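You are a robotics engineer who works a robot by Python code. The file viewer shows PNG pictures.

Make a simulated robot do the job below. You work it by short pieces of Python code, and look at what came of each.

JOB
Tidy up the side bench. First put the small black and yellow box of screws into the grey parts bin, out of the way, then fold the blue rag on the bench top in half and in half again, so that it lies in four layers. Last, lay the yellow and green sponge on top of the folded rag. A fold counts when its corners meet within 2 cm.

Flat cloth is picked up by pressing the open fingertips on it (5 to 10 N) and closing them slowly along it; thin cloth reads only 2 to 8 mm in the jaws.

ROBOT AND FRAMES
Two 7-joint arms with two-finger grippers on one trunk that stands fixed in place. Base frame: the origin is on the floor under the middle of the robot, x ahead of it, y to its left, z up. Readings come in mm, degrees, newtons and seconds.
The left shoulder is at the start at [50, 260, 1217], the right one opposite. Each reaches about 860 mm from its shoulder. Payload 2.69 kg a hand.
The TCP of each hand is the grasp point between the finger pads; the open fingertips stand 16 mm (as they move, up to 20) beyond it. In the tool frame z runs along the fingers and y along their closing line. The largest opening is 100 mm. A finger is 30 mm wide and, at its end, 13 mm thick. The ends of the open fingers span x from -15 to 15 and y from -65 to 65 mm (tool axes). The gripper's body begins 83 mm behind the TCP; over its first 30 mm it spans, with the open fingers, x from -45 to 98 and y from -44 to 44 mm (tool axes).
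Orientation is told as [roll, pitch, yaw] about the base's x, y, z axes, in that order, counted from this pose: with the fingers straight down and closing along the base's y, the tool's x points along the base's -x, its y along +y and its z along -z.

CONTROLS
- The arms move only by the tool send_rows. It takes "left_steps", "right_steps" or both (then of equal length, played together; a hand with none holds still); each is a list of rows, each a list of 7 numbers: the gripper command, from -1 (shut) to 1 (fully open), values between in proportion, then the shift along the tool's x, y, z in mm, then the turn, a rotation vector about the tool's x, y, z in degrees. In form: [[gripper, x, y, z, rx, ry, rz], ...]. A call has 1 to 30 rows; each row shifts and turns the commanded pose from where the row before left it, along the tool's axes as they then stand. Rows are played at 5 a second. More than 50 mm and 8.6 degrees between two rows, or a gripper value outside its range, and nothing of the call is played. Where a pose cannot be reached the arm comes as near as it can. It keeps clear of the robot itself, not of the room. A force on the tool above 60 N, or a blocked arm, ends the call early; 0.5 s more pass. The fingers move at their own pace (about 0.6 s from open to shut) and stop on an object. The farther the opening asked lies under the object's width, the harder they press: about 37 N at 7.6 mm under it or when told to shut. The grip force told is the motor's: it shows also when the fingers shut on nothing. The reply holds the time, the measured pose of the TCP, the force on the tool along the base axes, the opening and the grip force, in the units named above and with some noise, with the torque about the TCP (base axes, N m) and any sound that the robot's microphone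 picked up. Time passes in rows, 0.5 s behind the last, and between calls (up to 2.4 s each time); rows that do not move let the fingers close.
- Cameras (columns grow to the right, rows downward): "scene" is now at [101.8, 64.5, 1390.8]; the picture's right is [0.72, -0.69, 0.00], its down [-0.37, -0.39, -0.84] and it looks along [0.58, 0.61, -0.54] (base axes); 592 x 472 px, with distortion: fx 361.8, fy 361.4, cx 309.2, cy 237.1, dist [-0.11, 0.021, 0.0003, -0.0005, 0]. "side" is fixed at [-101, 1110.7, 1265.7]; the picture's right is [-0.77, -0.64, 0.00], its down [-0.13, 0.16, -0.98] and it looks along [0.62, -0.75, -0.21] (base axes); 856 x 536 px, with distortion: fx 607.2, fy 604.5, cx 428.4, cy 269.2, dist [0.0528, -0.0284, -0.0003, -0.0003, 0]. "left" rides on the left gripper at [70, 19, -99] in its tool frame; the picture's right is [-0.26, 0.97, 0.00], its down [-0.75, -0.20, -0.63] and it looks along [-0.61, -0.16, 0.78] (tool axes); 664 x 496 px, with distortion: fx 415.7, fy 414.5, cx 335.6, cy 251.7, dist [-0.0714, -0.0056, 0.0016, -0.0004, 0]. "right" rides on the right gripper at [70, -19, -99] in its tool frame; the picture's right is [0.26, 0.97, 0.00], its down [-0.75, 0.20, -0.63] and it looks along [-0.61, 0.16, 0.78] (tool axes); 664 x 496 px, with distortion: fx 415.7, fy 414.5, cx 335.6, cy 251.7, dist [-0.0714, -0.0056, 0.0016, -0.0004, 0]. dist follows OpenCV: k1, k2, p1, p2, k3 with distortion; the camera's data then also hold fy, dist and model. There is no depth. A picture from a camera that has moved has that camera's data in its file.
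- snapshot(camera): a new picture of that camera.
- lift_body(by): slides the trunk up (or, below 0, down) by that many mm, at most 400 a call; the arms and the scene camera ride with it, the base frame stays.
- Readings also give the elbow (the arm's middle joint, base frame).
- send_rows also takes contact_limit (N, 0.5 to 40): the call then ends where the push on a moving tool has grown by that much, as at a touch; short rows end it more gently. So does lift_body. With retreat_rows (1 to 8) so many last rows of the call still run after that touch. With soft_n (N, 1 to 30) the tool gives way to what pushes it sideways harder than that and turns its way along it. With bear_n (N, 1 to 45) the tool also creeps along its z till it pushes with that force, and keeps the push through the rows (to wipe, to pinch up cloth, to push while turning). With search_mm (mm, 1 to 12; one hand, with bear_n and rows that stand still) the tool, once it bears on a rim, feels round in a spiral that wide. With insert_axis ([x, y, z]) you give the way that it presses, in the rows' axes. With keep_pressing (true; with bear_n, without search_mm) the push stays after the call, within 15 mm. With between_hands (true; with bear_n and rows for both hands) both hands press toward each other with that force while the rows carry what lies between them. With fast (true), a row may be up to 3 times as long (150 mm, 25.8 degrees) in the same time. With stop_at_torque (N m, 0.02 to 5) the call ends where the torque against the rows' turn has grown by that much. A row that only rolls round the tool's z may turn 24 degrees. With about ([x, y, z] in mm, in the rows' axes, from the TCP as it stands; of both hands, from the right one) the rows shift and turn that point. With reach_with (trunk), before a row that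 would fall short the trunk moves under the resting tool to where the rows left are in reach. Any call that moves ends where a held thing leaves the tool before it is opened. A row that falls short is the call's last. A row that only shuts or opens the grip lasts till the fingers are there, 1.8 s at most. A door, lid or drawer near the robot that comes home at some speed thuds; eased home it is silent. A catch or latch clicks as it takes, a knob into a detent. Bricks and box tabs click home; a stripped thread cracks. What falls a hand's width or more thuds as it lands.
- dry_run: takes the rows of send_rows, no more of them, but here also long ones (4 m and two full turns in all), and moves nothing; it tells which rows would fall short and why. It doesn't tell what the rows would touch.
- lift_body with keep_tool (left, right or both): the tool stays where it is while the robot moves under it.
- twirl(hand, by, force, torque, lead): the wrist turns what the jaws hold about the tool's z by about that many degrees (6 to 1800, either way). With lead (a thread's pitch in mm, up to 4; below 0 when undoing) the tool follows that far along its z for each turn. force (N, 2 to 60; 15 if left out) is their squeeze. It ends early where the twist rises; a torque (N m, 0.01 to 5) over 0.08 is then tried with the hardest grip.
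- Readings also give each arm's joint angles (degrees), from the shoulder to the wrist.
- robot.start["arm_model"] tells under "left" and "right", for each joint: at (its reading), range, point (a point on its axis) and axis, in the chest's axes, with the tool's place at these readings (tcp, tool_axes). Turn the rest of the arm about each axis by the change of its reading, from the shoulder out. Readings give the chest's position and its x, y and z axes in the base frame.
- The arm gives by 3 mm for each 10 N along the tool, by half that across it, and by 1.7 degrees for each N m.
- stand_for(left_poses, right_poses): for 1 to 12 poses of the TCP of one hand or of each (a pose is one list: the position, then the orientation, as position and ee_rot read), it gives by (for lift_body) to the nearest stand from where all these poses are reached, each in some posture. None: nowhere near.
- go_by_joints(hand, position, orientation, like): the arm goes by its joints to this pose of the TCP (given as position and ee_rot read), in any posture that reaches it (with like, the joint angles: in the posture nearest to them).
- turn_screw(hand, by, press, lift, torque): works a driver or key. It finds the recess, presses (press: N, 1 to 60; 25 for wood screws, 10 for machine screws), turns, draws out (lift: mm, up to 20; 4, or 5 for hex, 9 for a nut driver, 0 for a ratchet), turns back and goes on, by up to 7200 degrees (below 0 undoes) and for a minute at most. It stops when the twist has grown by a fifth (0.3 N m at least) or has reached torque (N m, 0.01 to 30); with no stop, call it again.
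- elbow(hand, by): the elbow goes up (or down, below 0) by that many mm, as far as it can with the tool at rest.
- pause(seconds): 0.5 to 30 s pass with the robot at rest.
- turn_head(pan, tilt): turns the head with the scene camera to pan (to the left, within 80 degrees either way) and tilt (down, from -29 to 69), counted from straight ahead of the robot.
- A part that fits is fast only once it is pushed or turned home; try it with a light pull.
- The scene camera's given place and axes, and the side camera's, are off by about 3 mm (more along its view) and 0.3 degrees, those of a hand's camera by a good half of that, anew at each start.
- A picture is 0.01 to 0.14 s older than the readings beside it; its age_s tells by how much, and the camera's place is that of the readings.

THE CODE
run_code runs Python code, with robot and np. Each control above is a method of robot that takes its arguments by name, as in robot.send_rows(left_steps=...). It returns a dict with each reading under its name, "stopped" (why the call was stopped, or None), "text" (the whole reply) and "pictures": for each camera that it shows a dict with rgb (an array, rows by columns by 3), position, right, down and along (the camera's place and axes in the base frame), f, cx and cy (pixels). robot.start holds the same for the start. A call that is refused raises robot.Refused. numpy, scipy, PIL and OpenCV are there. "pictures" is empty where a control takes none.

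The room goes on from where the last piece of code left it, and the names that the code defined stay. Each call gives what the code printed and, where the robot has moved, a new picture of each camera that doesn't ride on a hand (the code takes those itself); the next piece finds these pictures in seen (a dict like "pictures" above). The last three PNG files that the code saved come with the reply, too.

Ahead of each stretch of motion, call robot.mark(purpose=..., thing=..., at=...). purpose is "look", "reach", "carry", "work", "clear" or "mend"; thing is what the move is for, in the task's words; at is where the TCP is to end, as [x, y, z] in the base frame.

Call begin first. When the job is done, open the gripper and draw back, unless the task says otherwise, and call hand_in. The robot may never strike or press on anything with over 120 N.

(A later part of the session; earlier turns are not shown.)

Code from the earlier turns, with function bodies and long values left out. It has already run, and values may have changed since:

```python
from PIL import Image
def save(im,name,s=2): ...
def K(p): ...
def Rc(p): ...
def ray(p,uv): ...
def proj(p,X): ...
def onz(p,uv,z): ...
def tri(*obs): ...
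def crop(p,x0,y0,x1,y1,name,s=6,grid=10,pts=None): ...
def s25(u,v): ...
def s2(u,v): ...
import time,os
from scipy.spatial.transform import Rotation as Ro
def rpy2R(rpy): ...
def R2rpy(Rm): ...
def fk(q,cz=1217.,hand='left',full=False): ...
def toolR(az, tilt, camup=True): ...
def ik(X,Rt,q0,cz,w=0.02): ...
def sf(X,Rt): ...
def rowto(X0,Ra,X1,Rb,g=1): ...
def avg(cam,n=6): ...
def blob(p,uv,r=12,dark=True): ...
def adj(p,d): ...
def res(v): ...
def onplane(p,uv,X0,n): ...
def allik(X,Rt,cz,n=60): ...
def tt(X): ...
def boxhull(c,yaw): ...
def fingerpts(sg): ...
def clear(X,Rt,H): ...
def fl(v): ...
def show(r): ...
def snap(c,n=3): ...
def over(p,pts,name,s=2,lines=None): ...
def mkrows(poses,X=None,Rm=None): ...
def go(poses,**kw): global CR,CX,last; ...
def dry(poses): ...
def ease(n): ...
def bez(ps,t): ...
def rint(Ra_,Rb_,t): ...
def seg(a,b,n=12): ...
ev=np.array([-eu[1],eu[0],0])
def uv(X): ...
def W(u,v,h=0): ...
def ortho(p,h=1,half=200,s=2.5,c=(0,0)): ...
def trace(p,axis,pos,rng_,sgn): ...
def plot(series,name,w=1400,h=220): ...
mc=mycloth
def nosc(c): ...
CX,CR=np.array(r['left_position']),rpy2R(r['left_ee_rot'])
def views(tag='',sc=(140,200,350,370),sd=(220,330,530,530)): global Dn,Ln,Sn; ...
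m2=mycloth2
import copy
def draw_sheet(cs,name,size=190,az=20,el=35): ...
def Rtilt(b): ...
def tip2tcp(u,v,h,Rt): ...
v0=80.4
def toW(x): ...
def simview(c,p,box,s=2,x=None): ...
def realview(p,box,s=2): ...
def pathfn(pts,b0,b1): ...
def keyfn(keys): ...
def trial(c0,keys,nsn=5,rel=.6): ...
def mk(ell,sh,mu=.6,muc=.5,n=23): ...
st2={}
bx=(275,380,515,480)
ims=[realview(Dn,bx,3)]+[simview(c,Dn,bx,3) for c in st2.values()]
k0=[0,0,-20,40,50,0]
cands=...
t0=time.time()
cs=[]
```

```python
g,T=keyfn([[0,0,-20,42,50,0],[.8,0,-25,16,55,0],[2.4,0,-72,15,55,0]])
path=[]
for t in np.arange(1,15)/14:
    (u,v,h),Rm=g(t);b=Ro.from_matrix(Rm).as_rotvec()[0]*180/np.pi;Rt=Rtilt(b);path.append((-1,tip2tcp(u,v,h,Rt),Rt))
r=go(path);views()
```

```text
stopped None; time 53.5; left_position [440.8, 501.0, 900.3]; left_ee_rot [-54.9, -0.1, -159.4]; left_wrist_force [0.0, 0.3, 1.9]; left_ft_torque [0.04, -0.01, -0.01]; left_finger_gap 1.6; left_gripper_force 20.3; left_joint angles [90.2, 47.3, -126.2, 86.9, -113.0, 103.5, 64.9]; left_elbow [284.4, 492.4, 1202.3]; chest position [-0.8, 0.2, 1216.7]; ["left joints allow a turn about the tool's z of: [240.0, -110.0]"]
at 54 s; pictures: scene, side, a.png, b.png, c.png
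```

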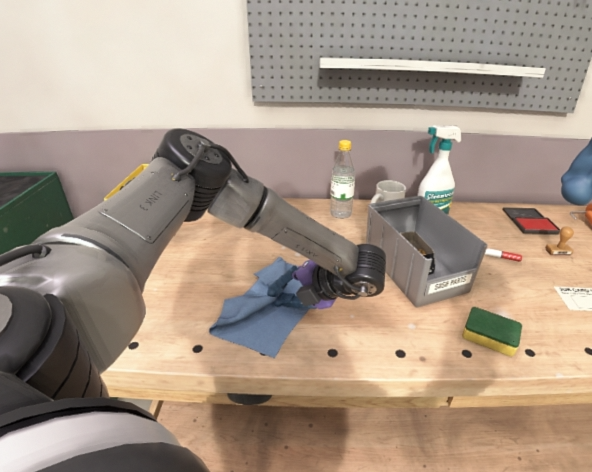

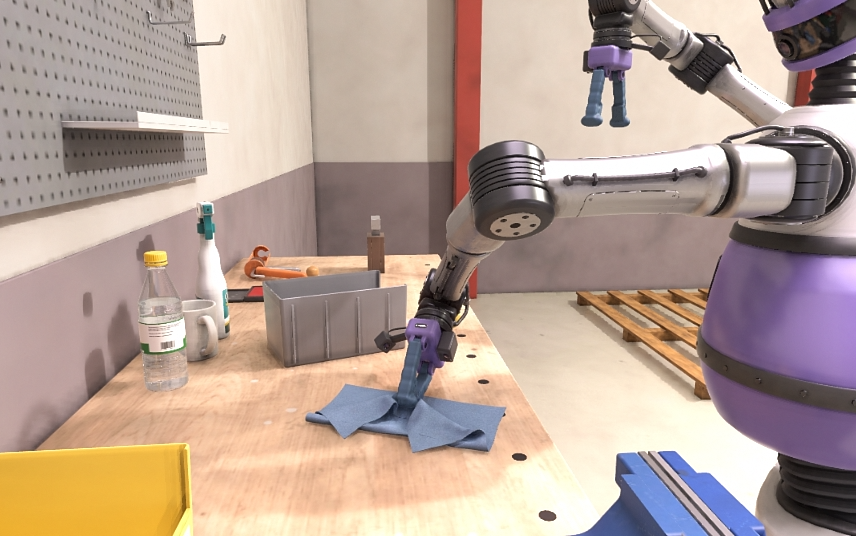

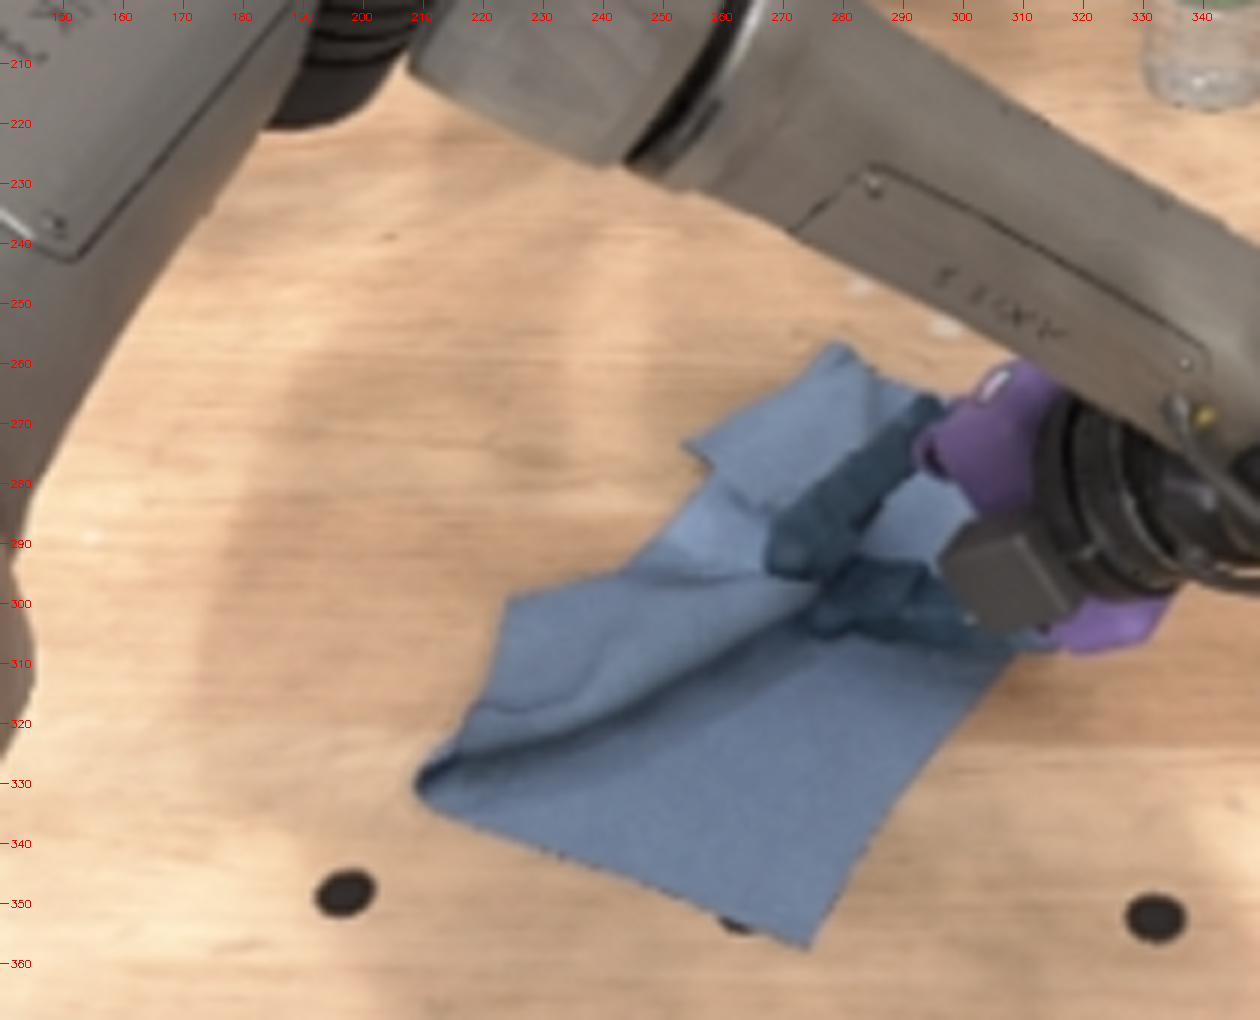

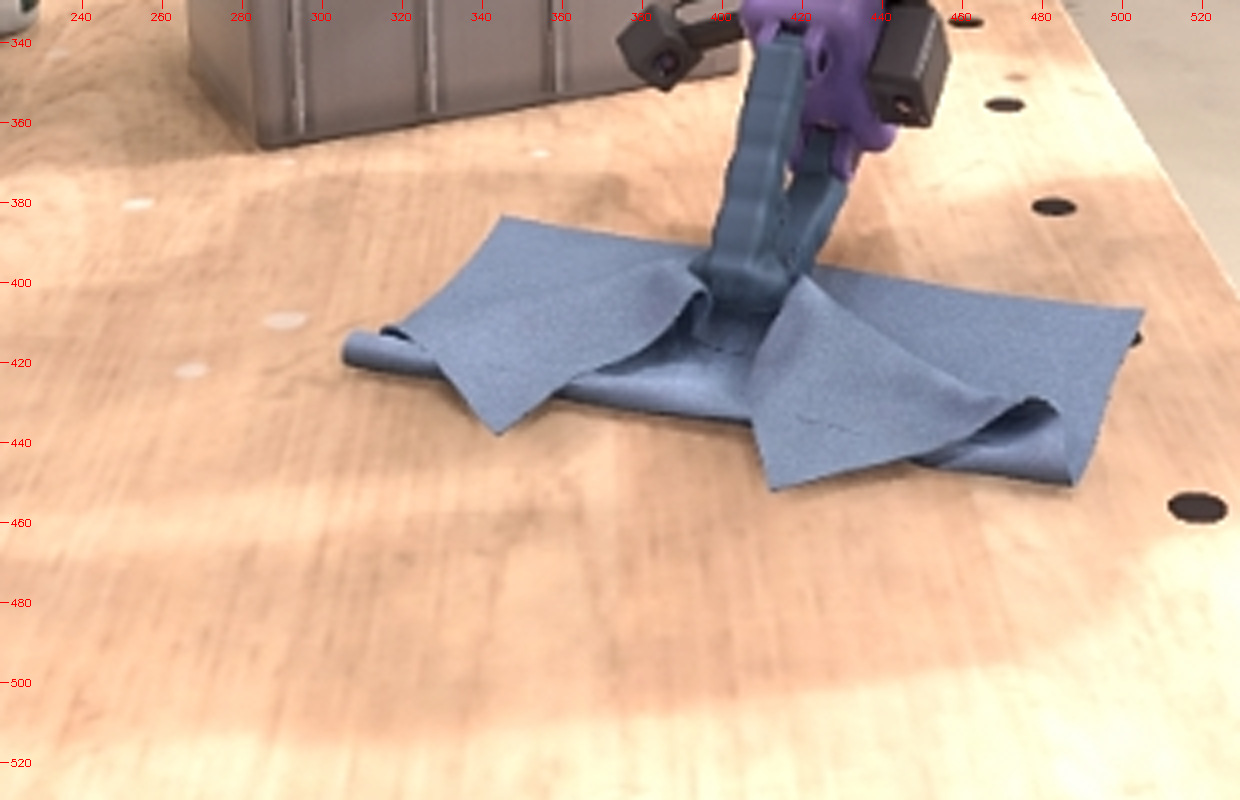

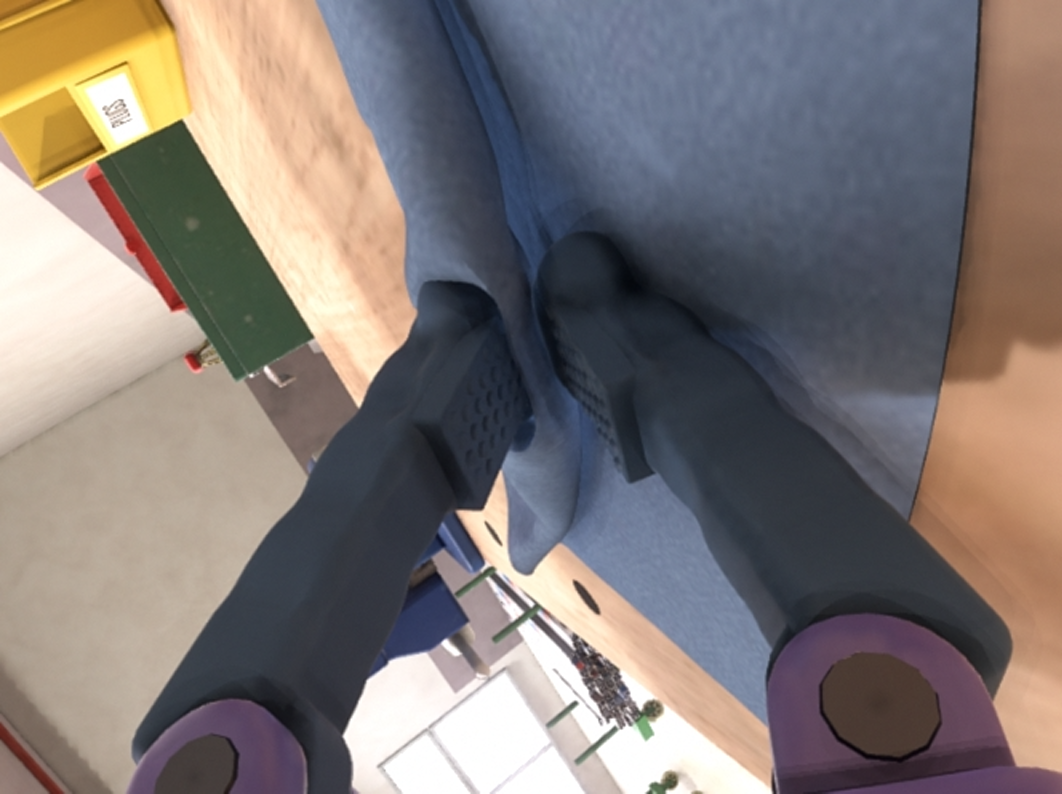

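```python
S14,D14,L14=Sn,Dn,Ln
for nm,o in [('Lf',((Sn,(224,299.3)),(Dn,(412,452)))),('F',((Sn,(253,273.5)),(Dn,(344,438.3)))),('N',((Sn,(274.5,358)),(Dn,(505.5,406.7)))),('foldL',((Sn,(209,331.5)),(Dn,(489,450))))]:
    X,e=tri(*o);print(nm,uv(X),e)
print('Rr',uv(onz(Dn,(345,383),880)),'fold far',uv(onz(Dn,(306,421),881)),'fold mid',uv(onz(Dn,(385,433),881)))
print('lower edge',[uv(onz(Ln,(a/1.6,b/1.6),880)) for a,b in [(980,10),(960,270),(915,510)]])
print('tcp',uv(last['left_position']),uv(CX))
Image.fromarray(np.hstack([ortho(Sn,s=2),ortho(Dn,s=2)])).save('a.png')
```

```text
Lf [-47.4  21.1   0.5] [0.7, 0.7]
F [51.2 14.5  0.1] [0.2, 0.2]
N [-130.3 -148.2    0.4] [0.3, 0.3]
foldL [-137.   -10.7    4.1] [1.1, 1.1]
Rr [ 132.7 -151.1    1. ] fold far [121.8 -10.3   2. ] fold mid [  4.2 -12.6   2. ]
lower edge [array([  55.6, -147.8,    1. ]), array([  30.6, -148.4,    1. ]), array([  -8.4, -147.1,    1. ])]
tcp [ -0.3 -86.2  21.3] [  0.  -85.1  24.2]
at 54 s; pictures: a.png
```

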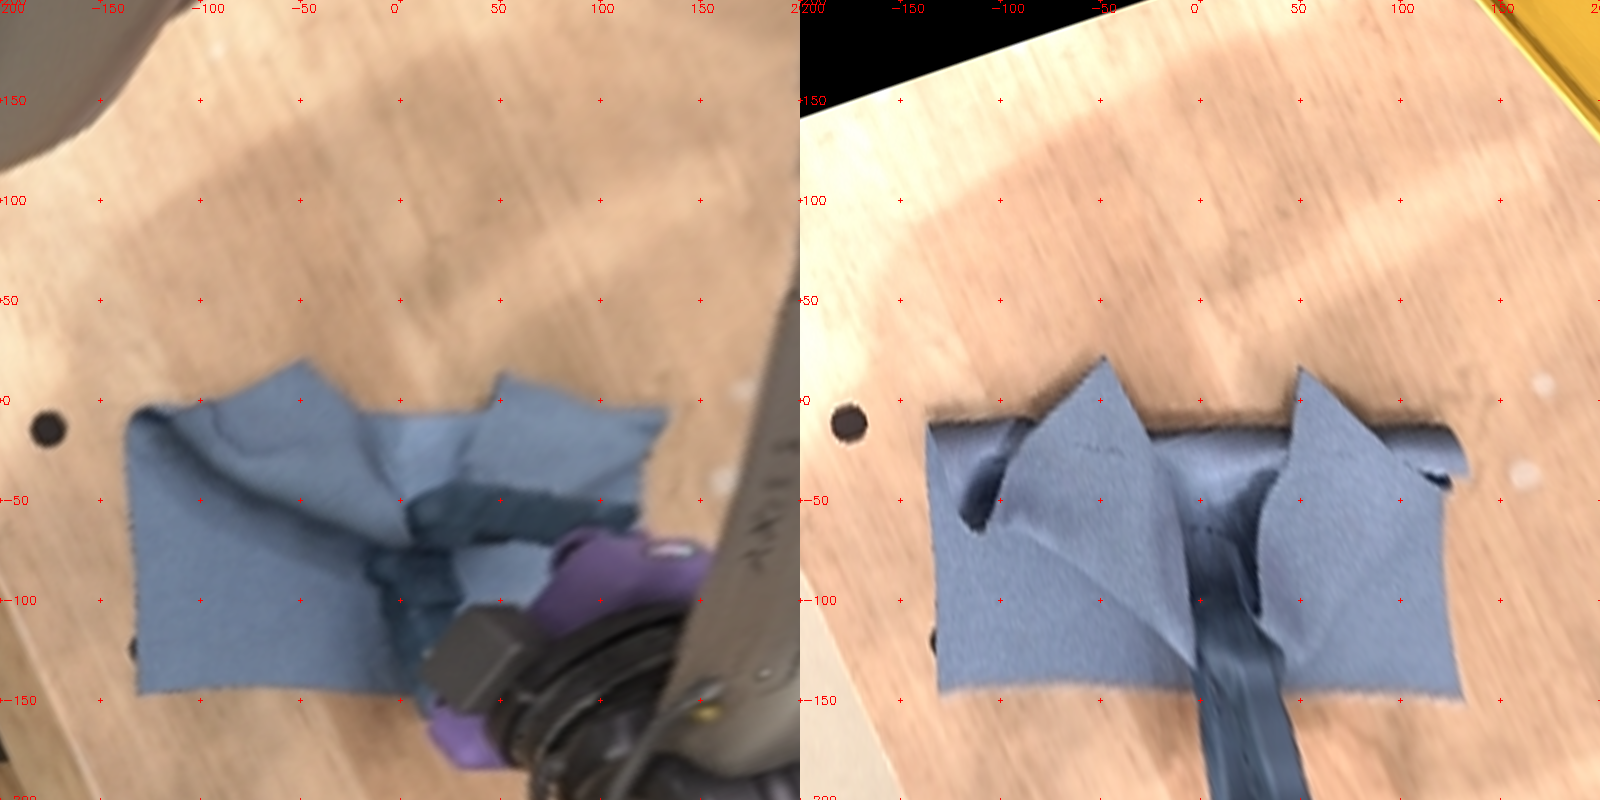

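```python
def grabcorner(c,su,inset=14):
    p=np.array([su*(131-inset),131-inset]);pts=[p+[5,5],p+[-5,5],p+[5,-5],p+[-5,-5]]
    c.att=c.bary(pts);x=c.att@c.x;c.g0=x.mean(0);c.loc=x-c.g0
def layout(c,su,Hh=70,rot=150,T=1.8,over=0):
    grabcorner(c,su);low=c.corners()[0 if su<0 else 2];tg=low+[-su*14,14-over,0];d=tg-c.g0;d[2]=0;d/=np.linalg.norm(d)
    c.carry(mc.arc(c.g0*[1,1,0],tg*[1,1,0],Hh,rot,np.cross([0,0,1],d),12),T,2);c.run(.5);c.snap()
def err(c): k=c.corners();return (k[1]-k[0]).round(0)[:2].tolist(),(k[3]-k[2]).round(0)[:2].tolist()
t0=time.time()
cb=mk(16,.1,.5,.6);stt={}
for nm,vt in [('A',-47),('B',-72),('C',-15)]:
    c=copy.deepcopy(cb);c.frames=c.frames[:1];g,T=keyfn([[0,0,-20,40,50,0],[.5,0,min(-15,max(-25,vt)),14,55,0],[1.1,0,vt-.1,14,55,0]]);c.carry(g,T,1);c.run(.5);c.snap()
    print(nm,c.corners().round(0).tolist(),'fold',c.x[c.rest[:,1]<60][:,1].max().round(0),round(time.time()-t0));stt[nm]=c
cs=[]
for nm in 'ABC':
    c=copy.deepcopy(stt[nm]);c.frames=c.frames[:1]+c.frames[-1:];layout(c,1);e1=err(c);k1=c.corners()[1].round(0);layout(c,-1);cs.append(c);print(nm,e1,k1,err(c),round(time.time()-t0))
c=m2.Cloth2(23,16,.1,.5,.6);c.snap();c.snap();layout(c,1,90,T=2.5);e1=err(c);k1=c.corners()[1].round(0);layout(c,-1,80,T=2.2);cs.append(c);print('D',e1,k1,err(c),round(time.time()-t0))
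draw_sheet(cs,'a.png',190,az=60,el=50)
```

```text
A [[-131.0, -125.0, 0.0], [-60.0, 54.0, 0.0], [131.0, -125.0, 0.0], [60.0, 54.0, 0.0]] fold 18.0 10
B [[-131.0, -128.0, 0.0], [-58.0, 26.0, 0.0], [131.0, -128.0, 0.0], [58.0, 26.0, 0.0]] fold 4.0 14
C [[-131.0, -125.0, 0.0], [-48.0, 85.0, 0.0], [131.0, -125.0, 0.0], [48.0, 85.0, 0.0]] fold 46.0 18
A ([84.0, 175.0], [-12.0, 0.0]) [-47.  49.   0.] ([-4.0, 1.0], [-4.0, -0.0]) 28
B ([72.0, 155.0], [-0.0, 0.0]) [-59.  27.  -0.] ([-3.0, 1.0], [-3.0, -0.0]) 44
C ([86.0, 177.0], [-11.0, 1.0]) [-45.  52.   0.] ([-3.0, 1.0], [-3.0, -0.0]) 55
D ([116.0, 194.0], [-10.0, 5.0]) [-17.  70.   0.] ([-2.0, 0.0], [-2.0, 1.0]) 67
at 54 s; pictures: a.png
```

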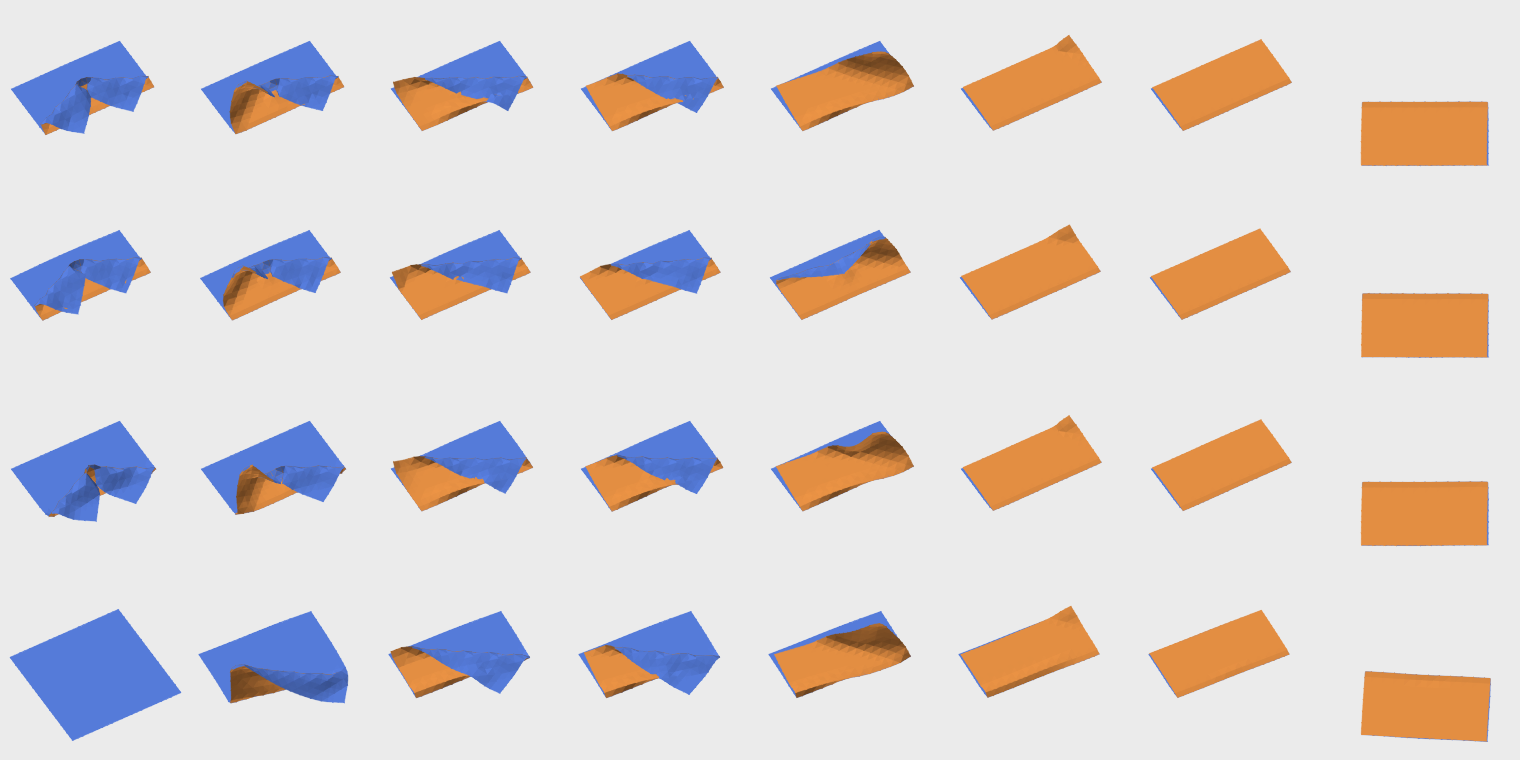

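```python
Rt=Rtilt(55);CR=Rt;CX=np.array(last['left_position'])-[0,0,0.7]
Xr=CX+[0,0,9]
Xe=Xr-Rt[:,2]*30+[0,0,32]
robot.mark(purpose='clear',thing='blue rag',at=fl(Xe))
path=[(-1,CX+[0,0,5],Rt),(-0.85,Xr,Rt),(-0.68,Xr,Rt),(-0.68,Xr,Rt)]+[(-0.68,bez([Xr,Xr-Rt[:,2]*28,Xe],t),Rt) for t in ease(6)]
r=go(path);views();print(uv(r['left_position']),uv(CX))
```

```text
stopped None; time 56.5; left_position [450.8, 479.6, 959.5]; left_ee_rot [-54.9, -0.1, -159.5]; left_wrist_force [0.4, 0.5, 0.7]; left_ft_torque [0.02, 0.01, 0.01]; left_finger_gap 15.7; left_gripper_force 0.2; left_joint angles [96.1, 47.2, -124.1, 90.9, -110.0, 110.0, 64.0]; left_elbow [286.0, 491.9, 1233.3]; chest position [-0.5, -0.1, 1219.9]; ["left joints allow a turn about the tool's z of: [230.0, -110.0]"]
[   1.5 -109.7   80.5] [  -0.3 -110.8   78.8]
at 57 s; pictures: scene, side, a.png, b.png, c.png
```

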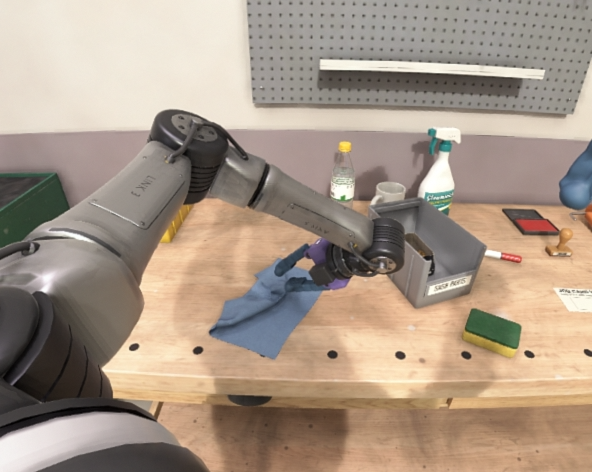

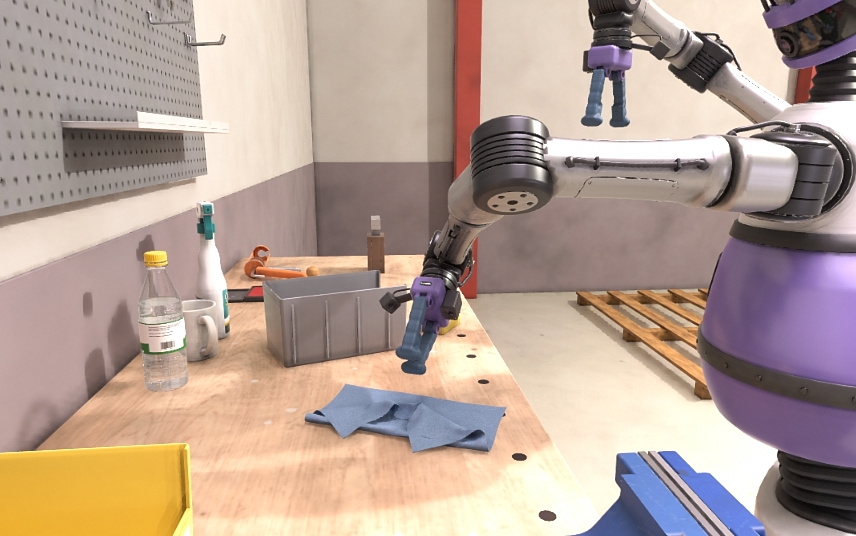

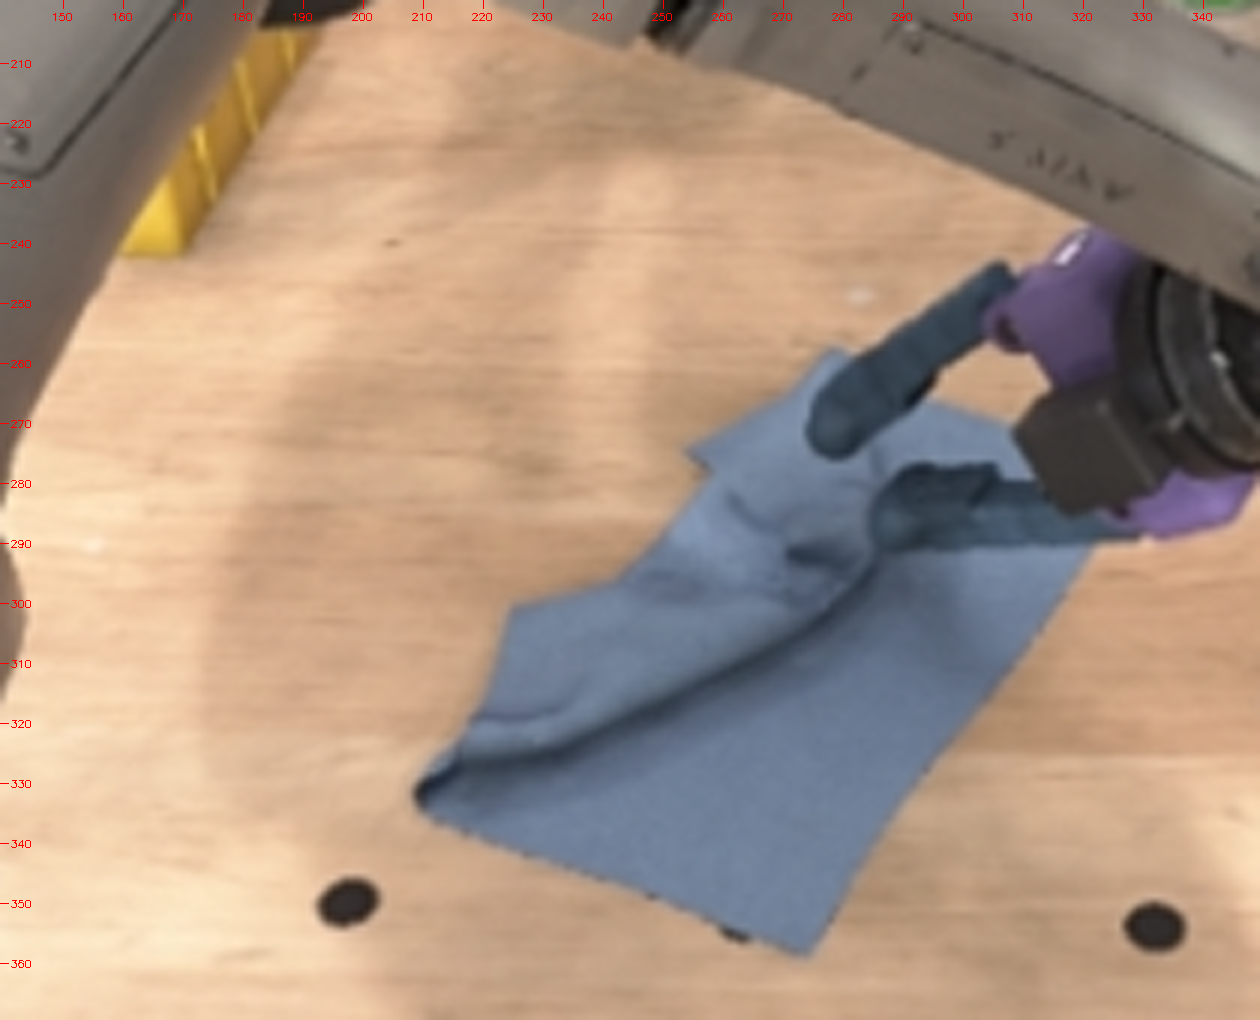

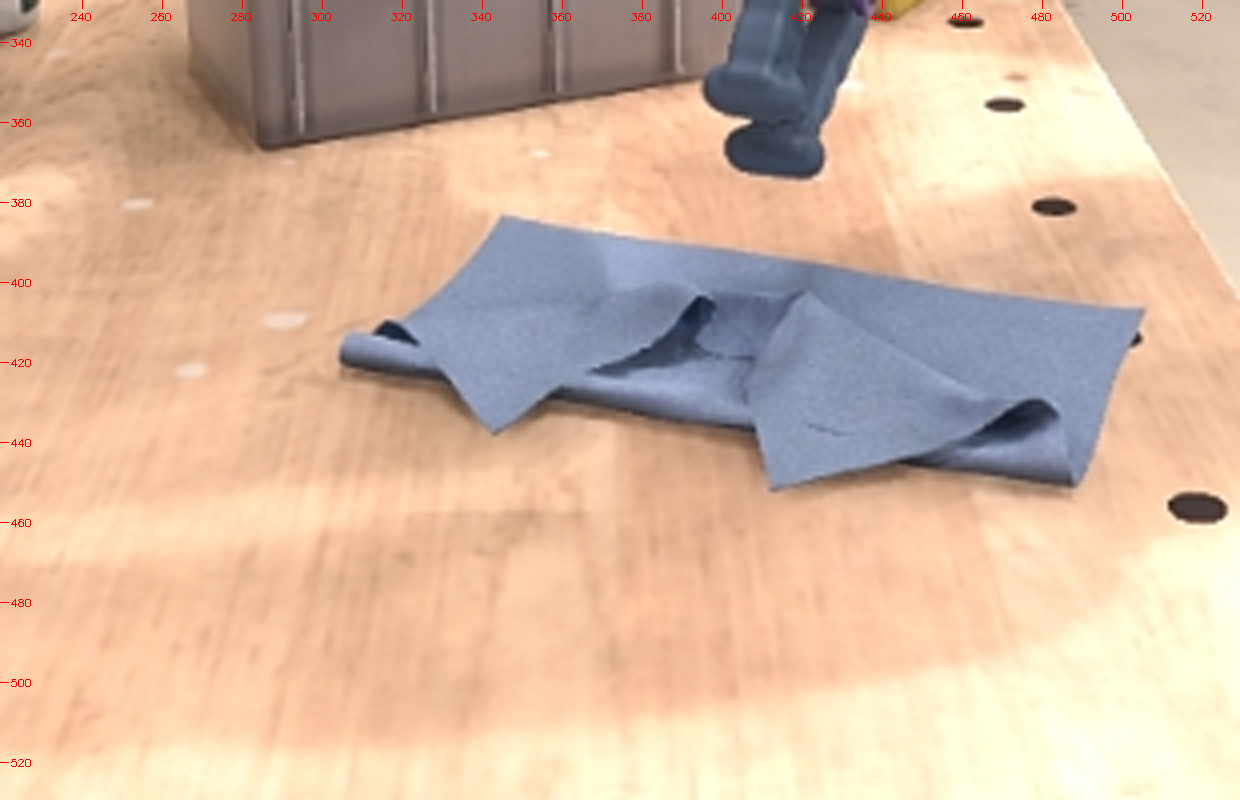

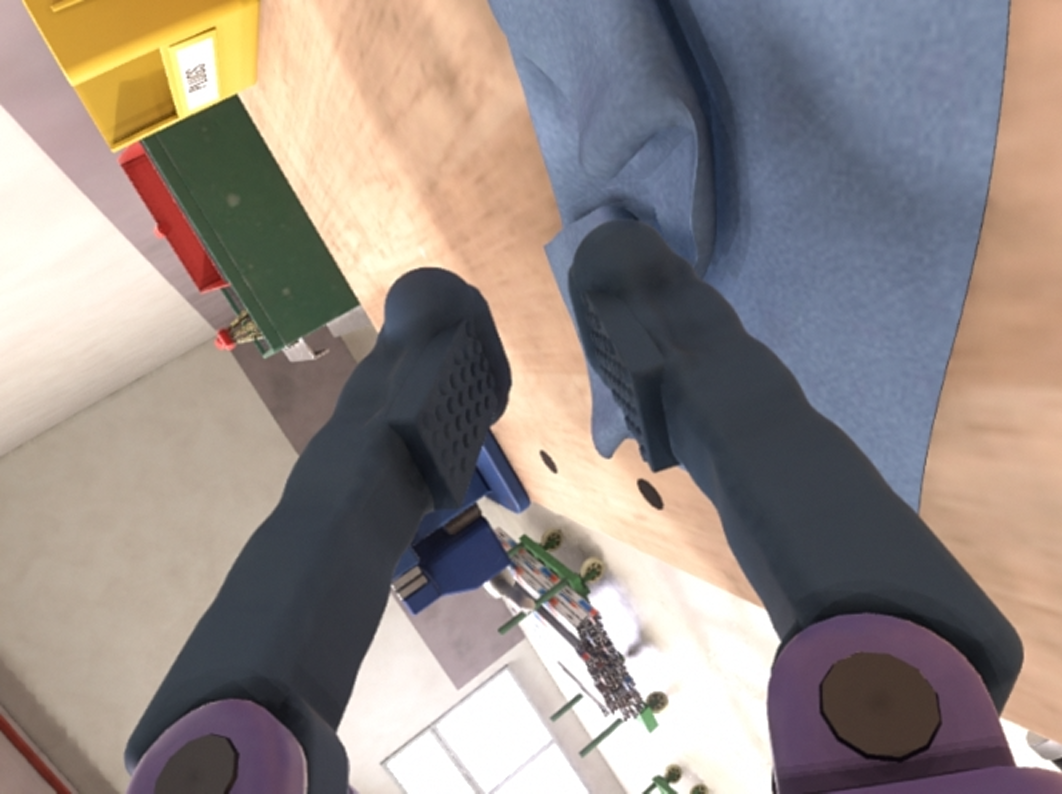

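```python
def Rp(yaw,b): return Ro.from_euler('z',yaw,degrees=True).as_matrix()@Rtilt(b)
def tipc(G,sg): y=G/2+8;return np.array([0,sg*y,-74.5+np.sqrt(86.5**2-(y-32)**2)])
def gcmd(G): return G/50-1
# tool +y points to -v (inner finger)
def tcp_from_tip(Pw,Rt,G,sg): return Pw-Rt@tipc(G,sg)
CX=np.array(last['left_position'])
G0=24;Rn=Rp(-6,-4.5)
Xn=tcp_from_tip(W(-48,16,8+3),Rn,G0,-1)
print(uv(Xn+Rn@tipc(G0,1)),uv(Xn))
robot.mark(purpose='reach',thing='blue rag (near corner)',at=fl(Xn))
Xa=Xn+[0,0,20]
path=[(gcmd(16+(G0-16)*(t>0.3)),bez([CX,Xa+[0,0,50],Xa],t),rint(CR,Rn,t)) for t in ease(13)]
r=go(path);views()
tips=np.array([Xn+Rn@tipc(G0,s)+Rn[:,0]*a-[0,0,8] for s in(-1,1) for a in(-7.5,0,7.5)])
over(Ln,tips,'c.png',1.6)
```

```text
[-52.2 -23.7  14.1] [-50.   -3.   23.7]
stopped None; time 59.5; left_position [363.6, 561.1, 922.8]; left_ee_rot [4.7, 0.0, -165.3]; left_wrist_force [0.4, -0.1, 0.7]; left_ft_torque [-0.01, -0.01, 0.0]; left_finger_gap 23.7; left_gripper_force 0.1; left_joint angles [101.8, 93.3, -117.2, 98.8, -88.6, 73.3, 19.4]; left_elbow [51.9, 589.5, 1209.7]; chest position [-0.4, 0.1, 1219.8]; ["left joints allow a turn about the tool's z of: [190.0, -150.0]"]
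at 60 s; pictures: scene, side, a.png, b.png, c.png
```

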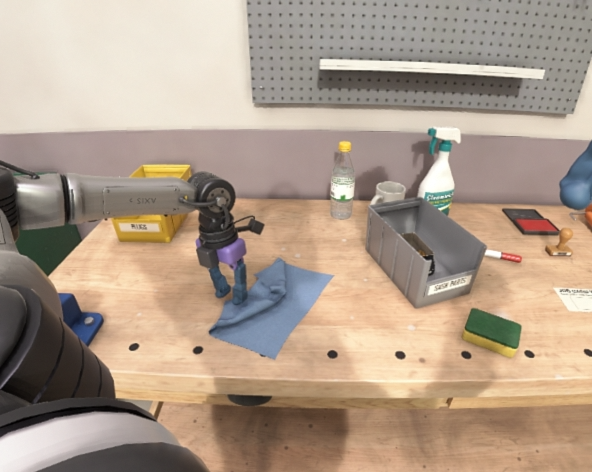

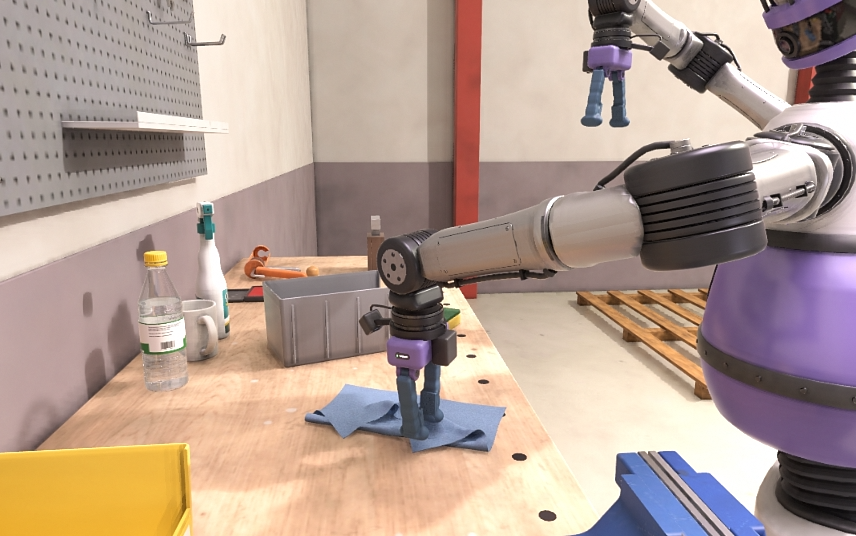

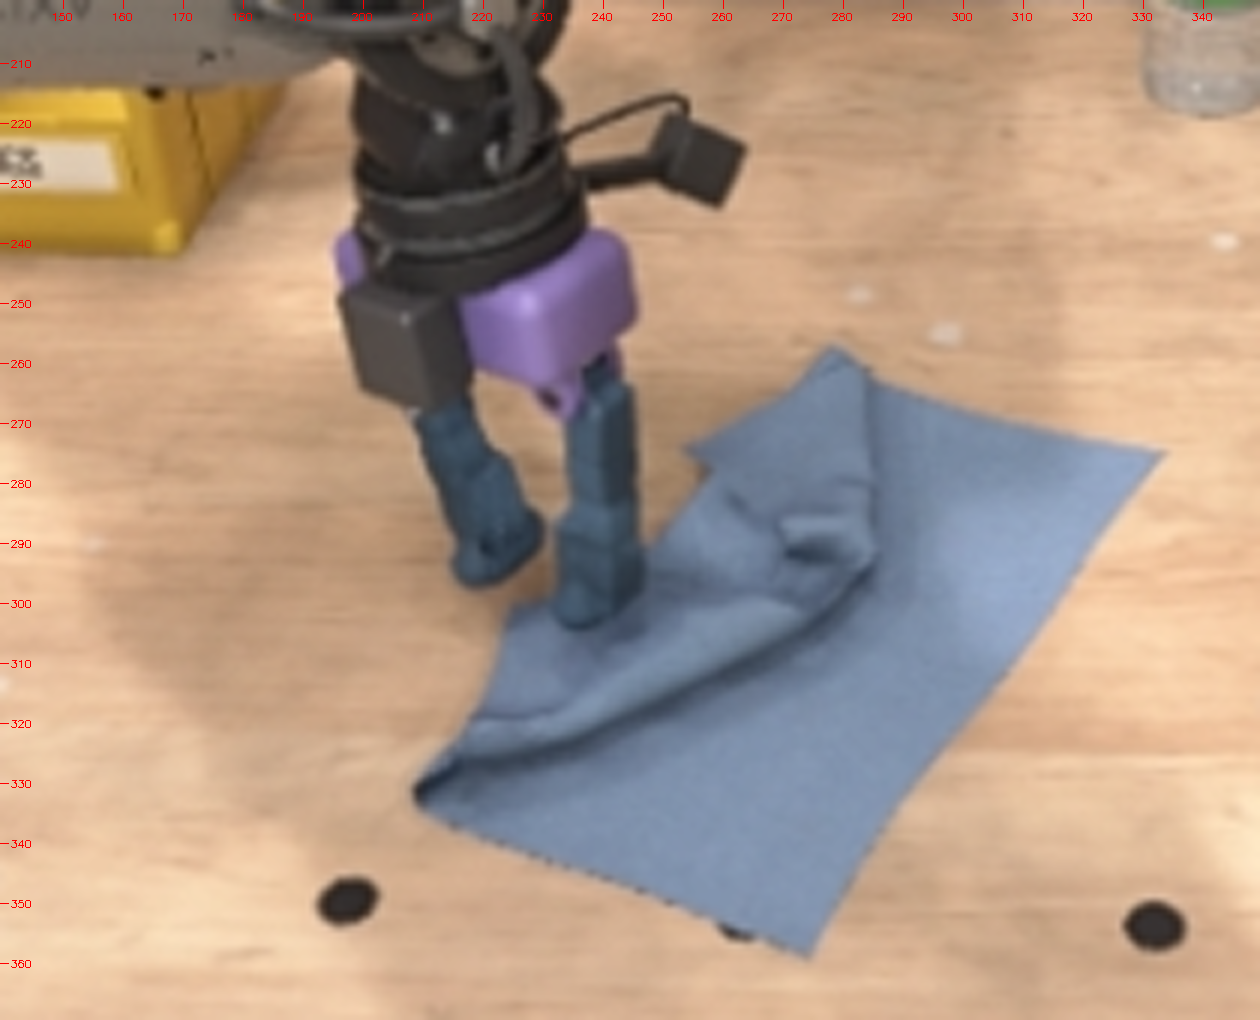

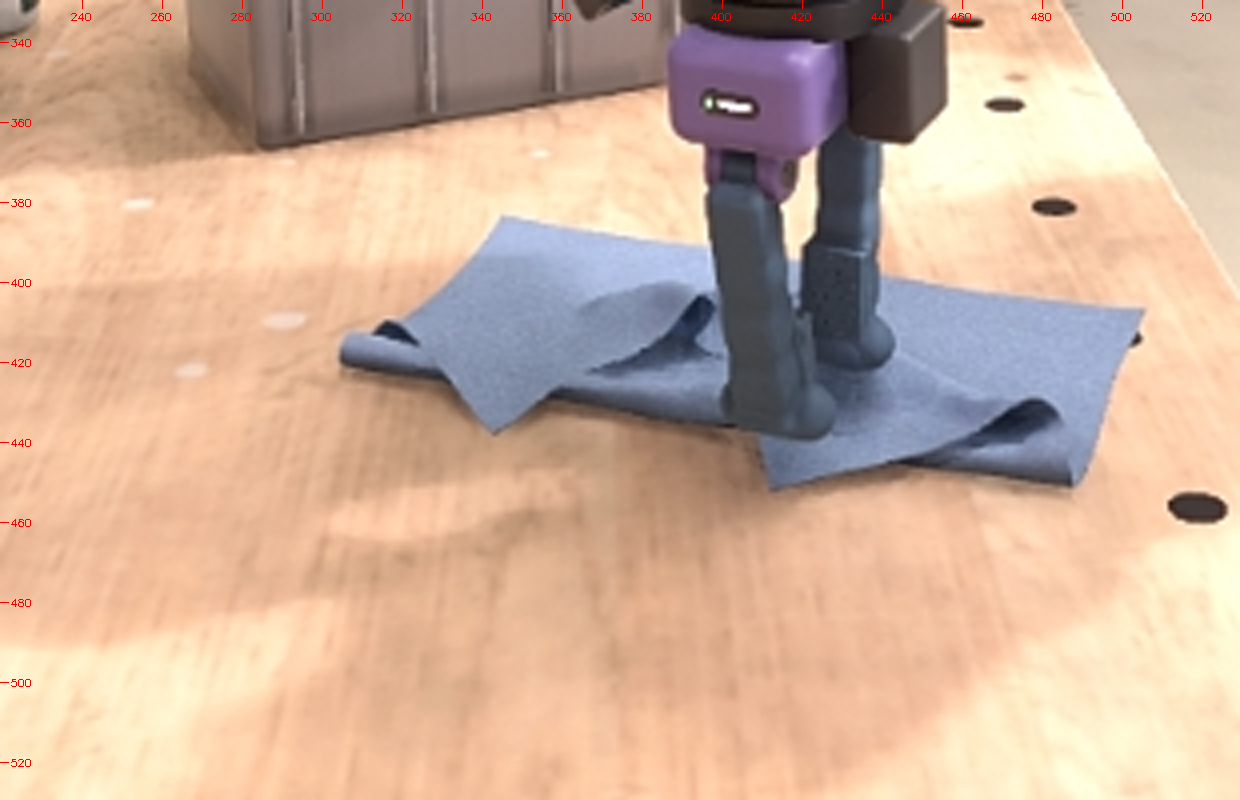

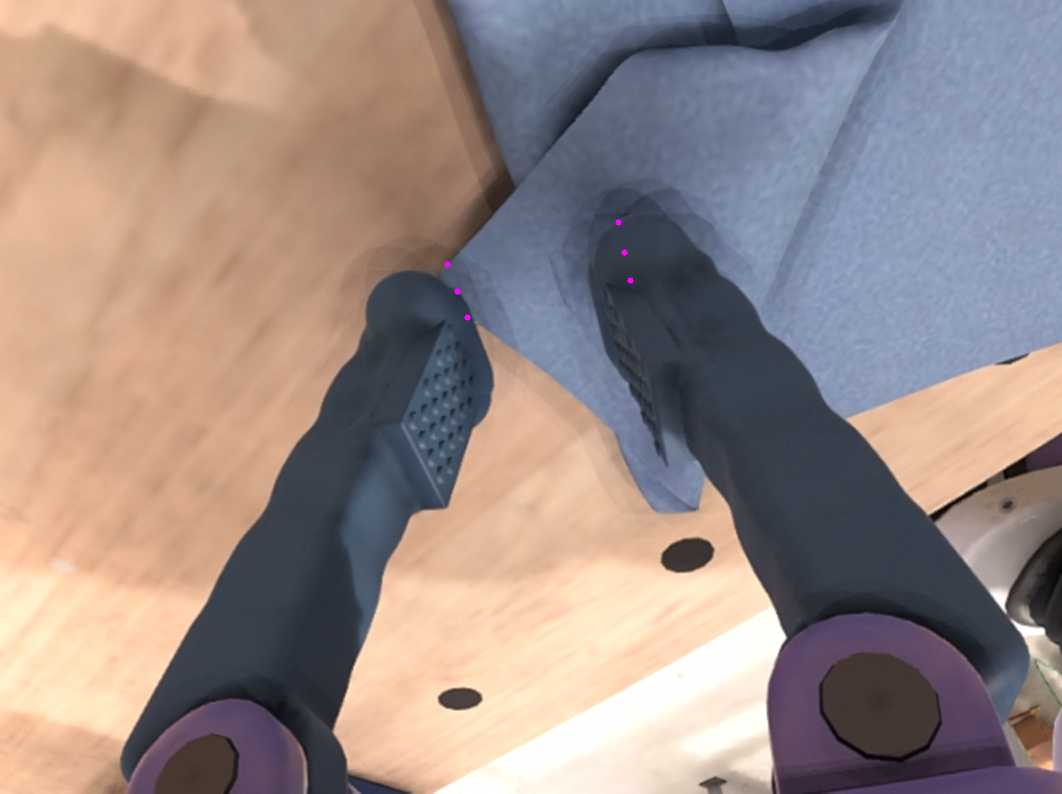

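```python
robot.mark(purpose='work',thing='blue rag (pinch the near corner)',at=fl(Xn-ev*12))
r=go([(gcmd(G0),Xa+(Xn+[0,0,2.5]-Xa)*t,Rn) for t in ease(5)])
r=go([(gcmd(G0),CX,Rn)]*6,bear_n=6);CR=Rn
def share(r,Rt,G):
    F=np.array(r['left_wrist_force']);T=np.array(r['left_ft_torque'])
    Ft=Rt.T@F;Tt=Rt.T@T*1000;z=tipc(G,1)[2]+8
    y=(Tt[0]+z*Ft[1])/Ft[2];x=-(Tt[1]-z*Ft[0])/Ft[2]
    print('F tool',Ft,'load at tool x,y',round(x,1),round(y,1),'tips at +-',G/2+8)
share(r,Rn,G0);print(uv(r['left_position']));views()
```

```text
stopped None; time 60.8; left_position [363.7, 562.0, 903.6]; left_ee_rot [4.6, 0.0, -165.3]; left_wrist_force [-0.4, -0.4, 0.0]; left_ft_torque [0.0, 0.03, 0.03]; left_finger_gap 23.7; left_gripper_force 0.0; left_joint angles [99.7, 92.2, -118.6, 97.8, -88.5, 69.8, 19.3]; left_elbow [56.5, 588.8, 1210.7]; chest position [-0.4, 0.1, 1219.8]; ["left joints allow a turn about the tool's z of: [190.0, -150.0]"]
stopped None; time 62.1; left_position [364.0, 560.9, 901.3]; left_ee_rot [4.4, 0.2, -165.3]; left_wrist_force [0.9, 0.6, 6.3]; left_ft_torque [0.16, 0.02, 0.03]; left_finger_gap 23.7; left_gripper_force 0.0; left_joint angles [99.3, 91.9, -118.6, 97.8, -88.8, 69.2, 19.6]; left_elbow [57.8, 590.2, 1212.9]; chest position [-0.7, -0.3, 1219.8]; ["left joints allow a turn about the tool's z of: [190.0, -150.0]"]
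F tool [ 1.   0.1 -6.3] load at tool x,y 0.5 -25.8 tips at +- 20.0
[-51.3  -3.2  22.3]
at 62 s; pictures: scene, side, a.png, b.png, c.png
```

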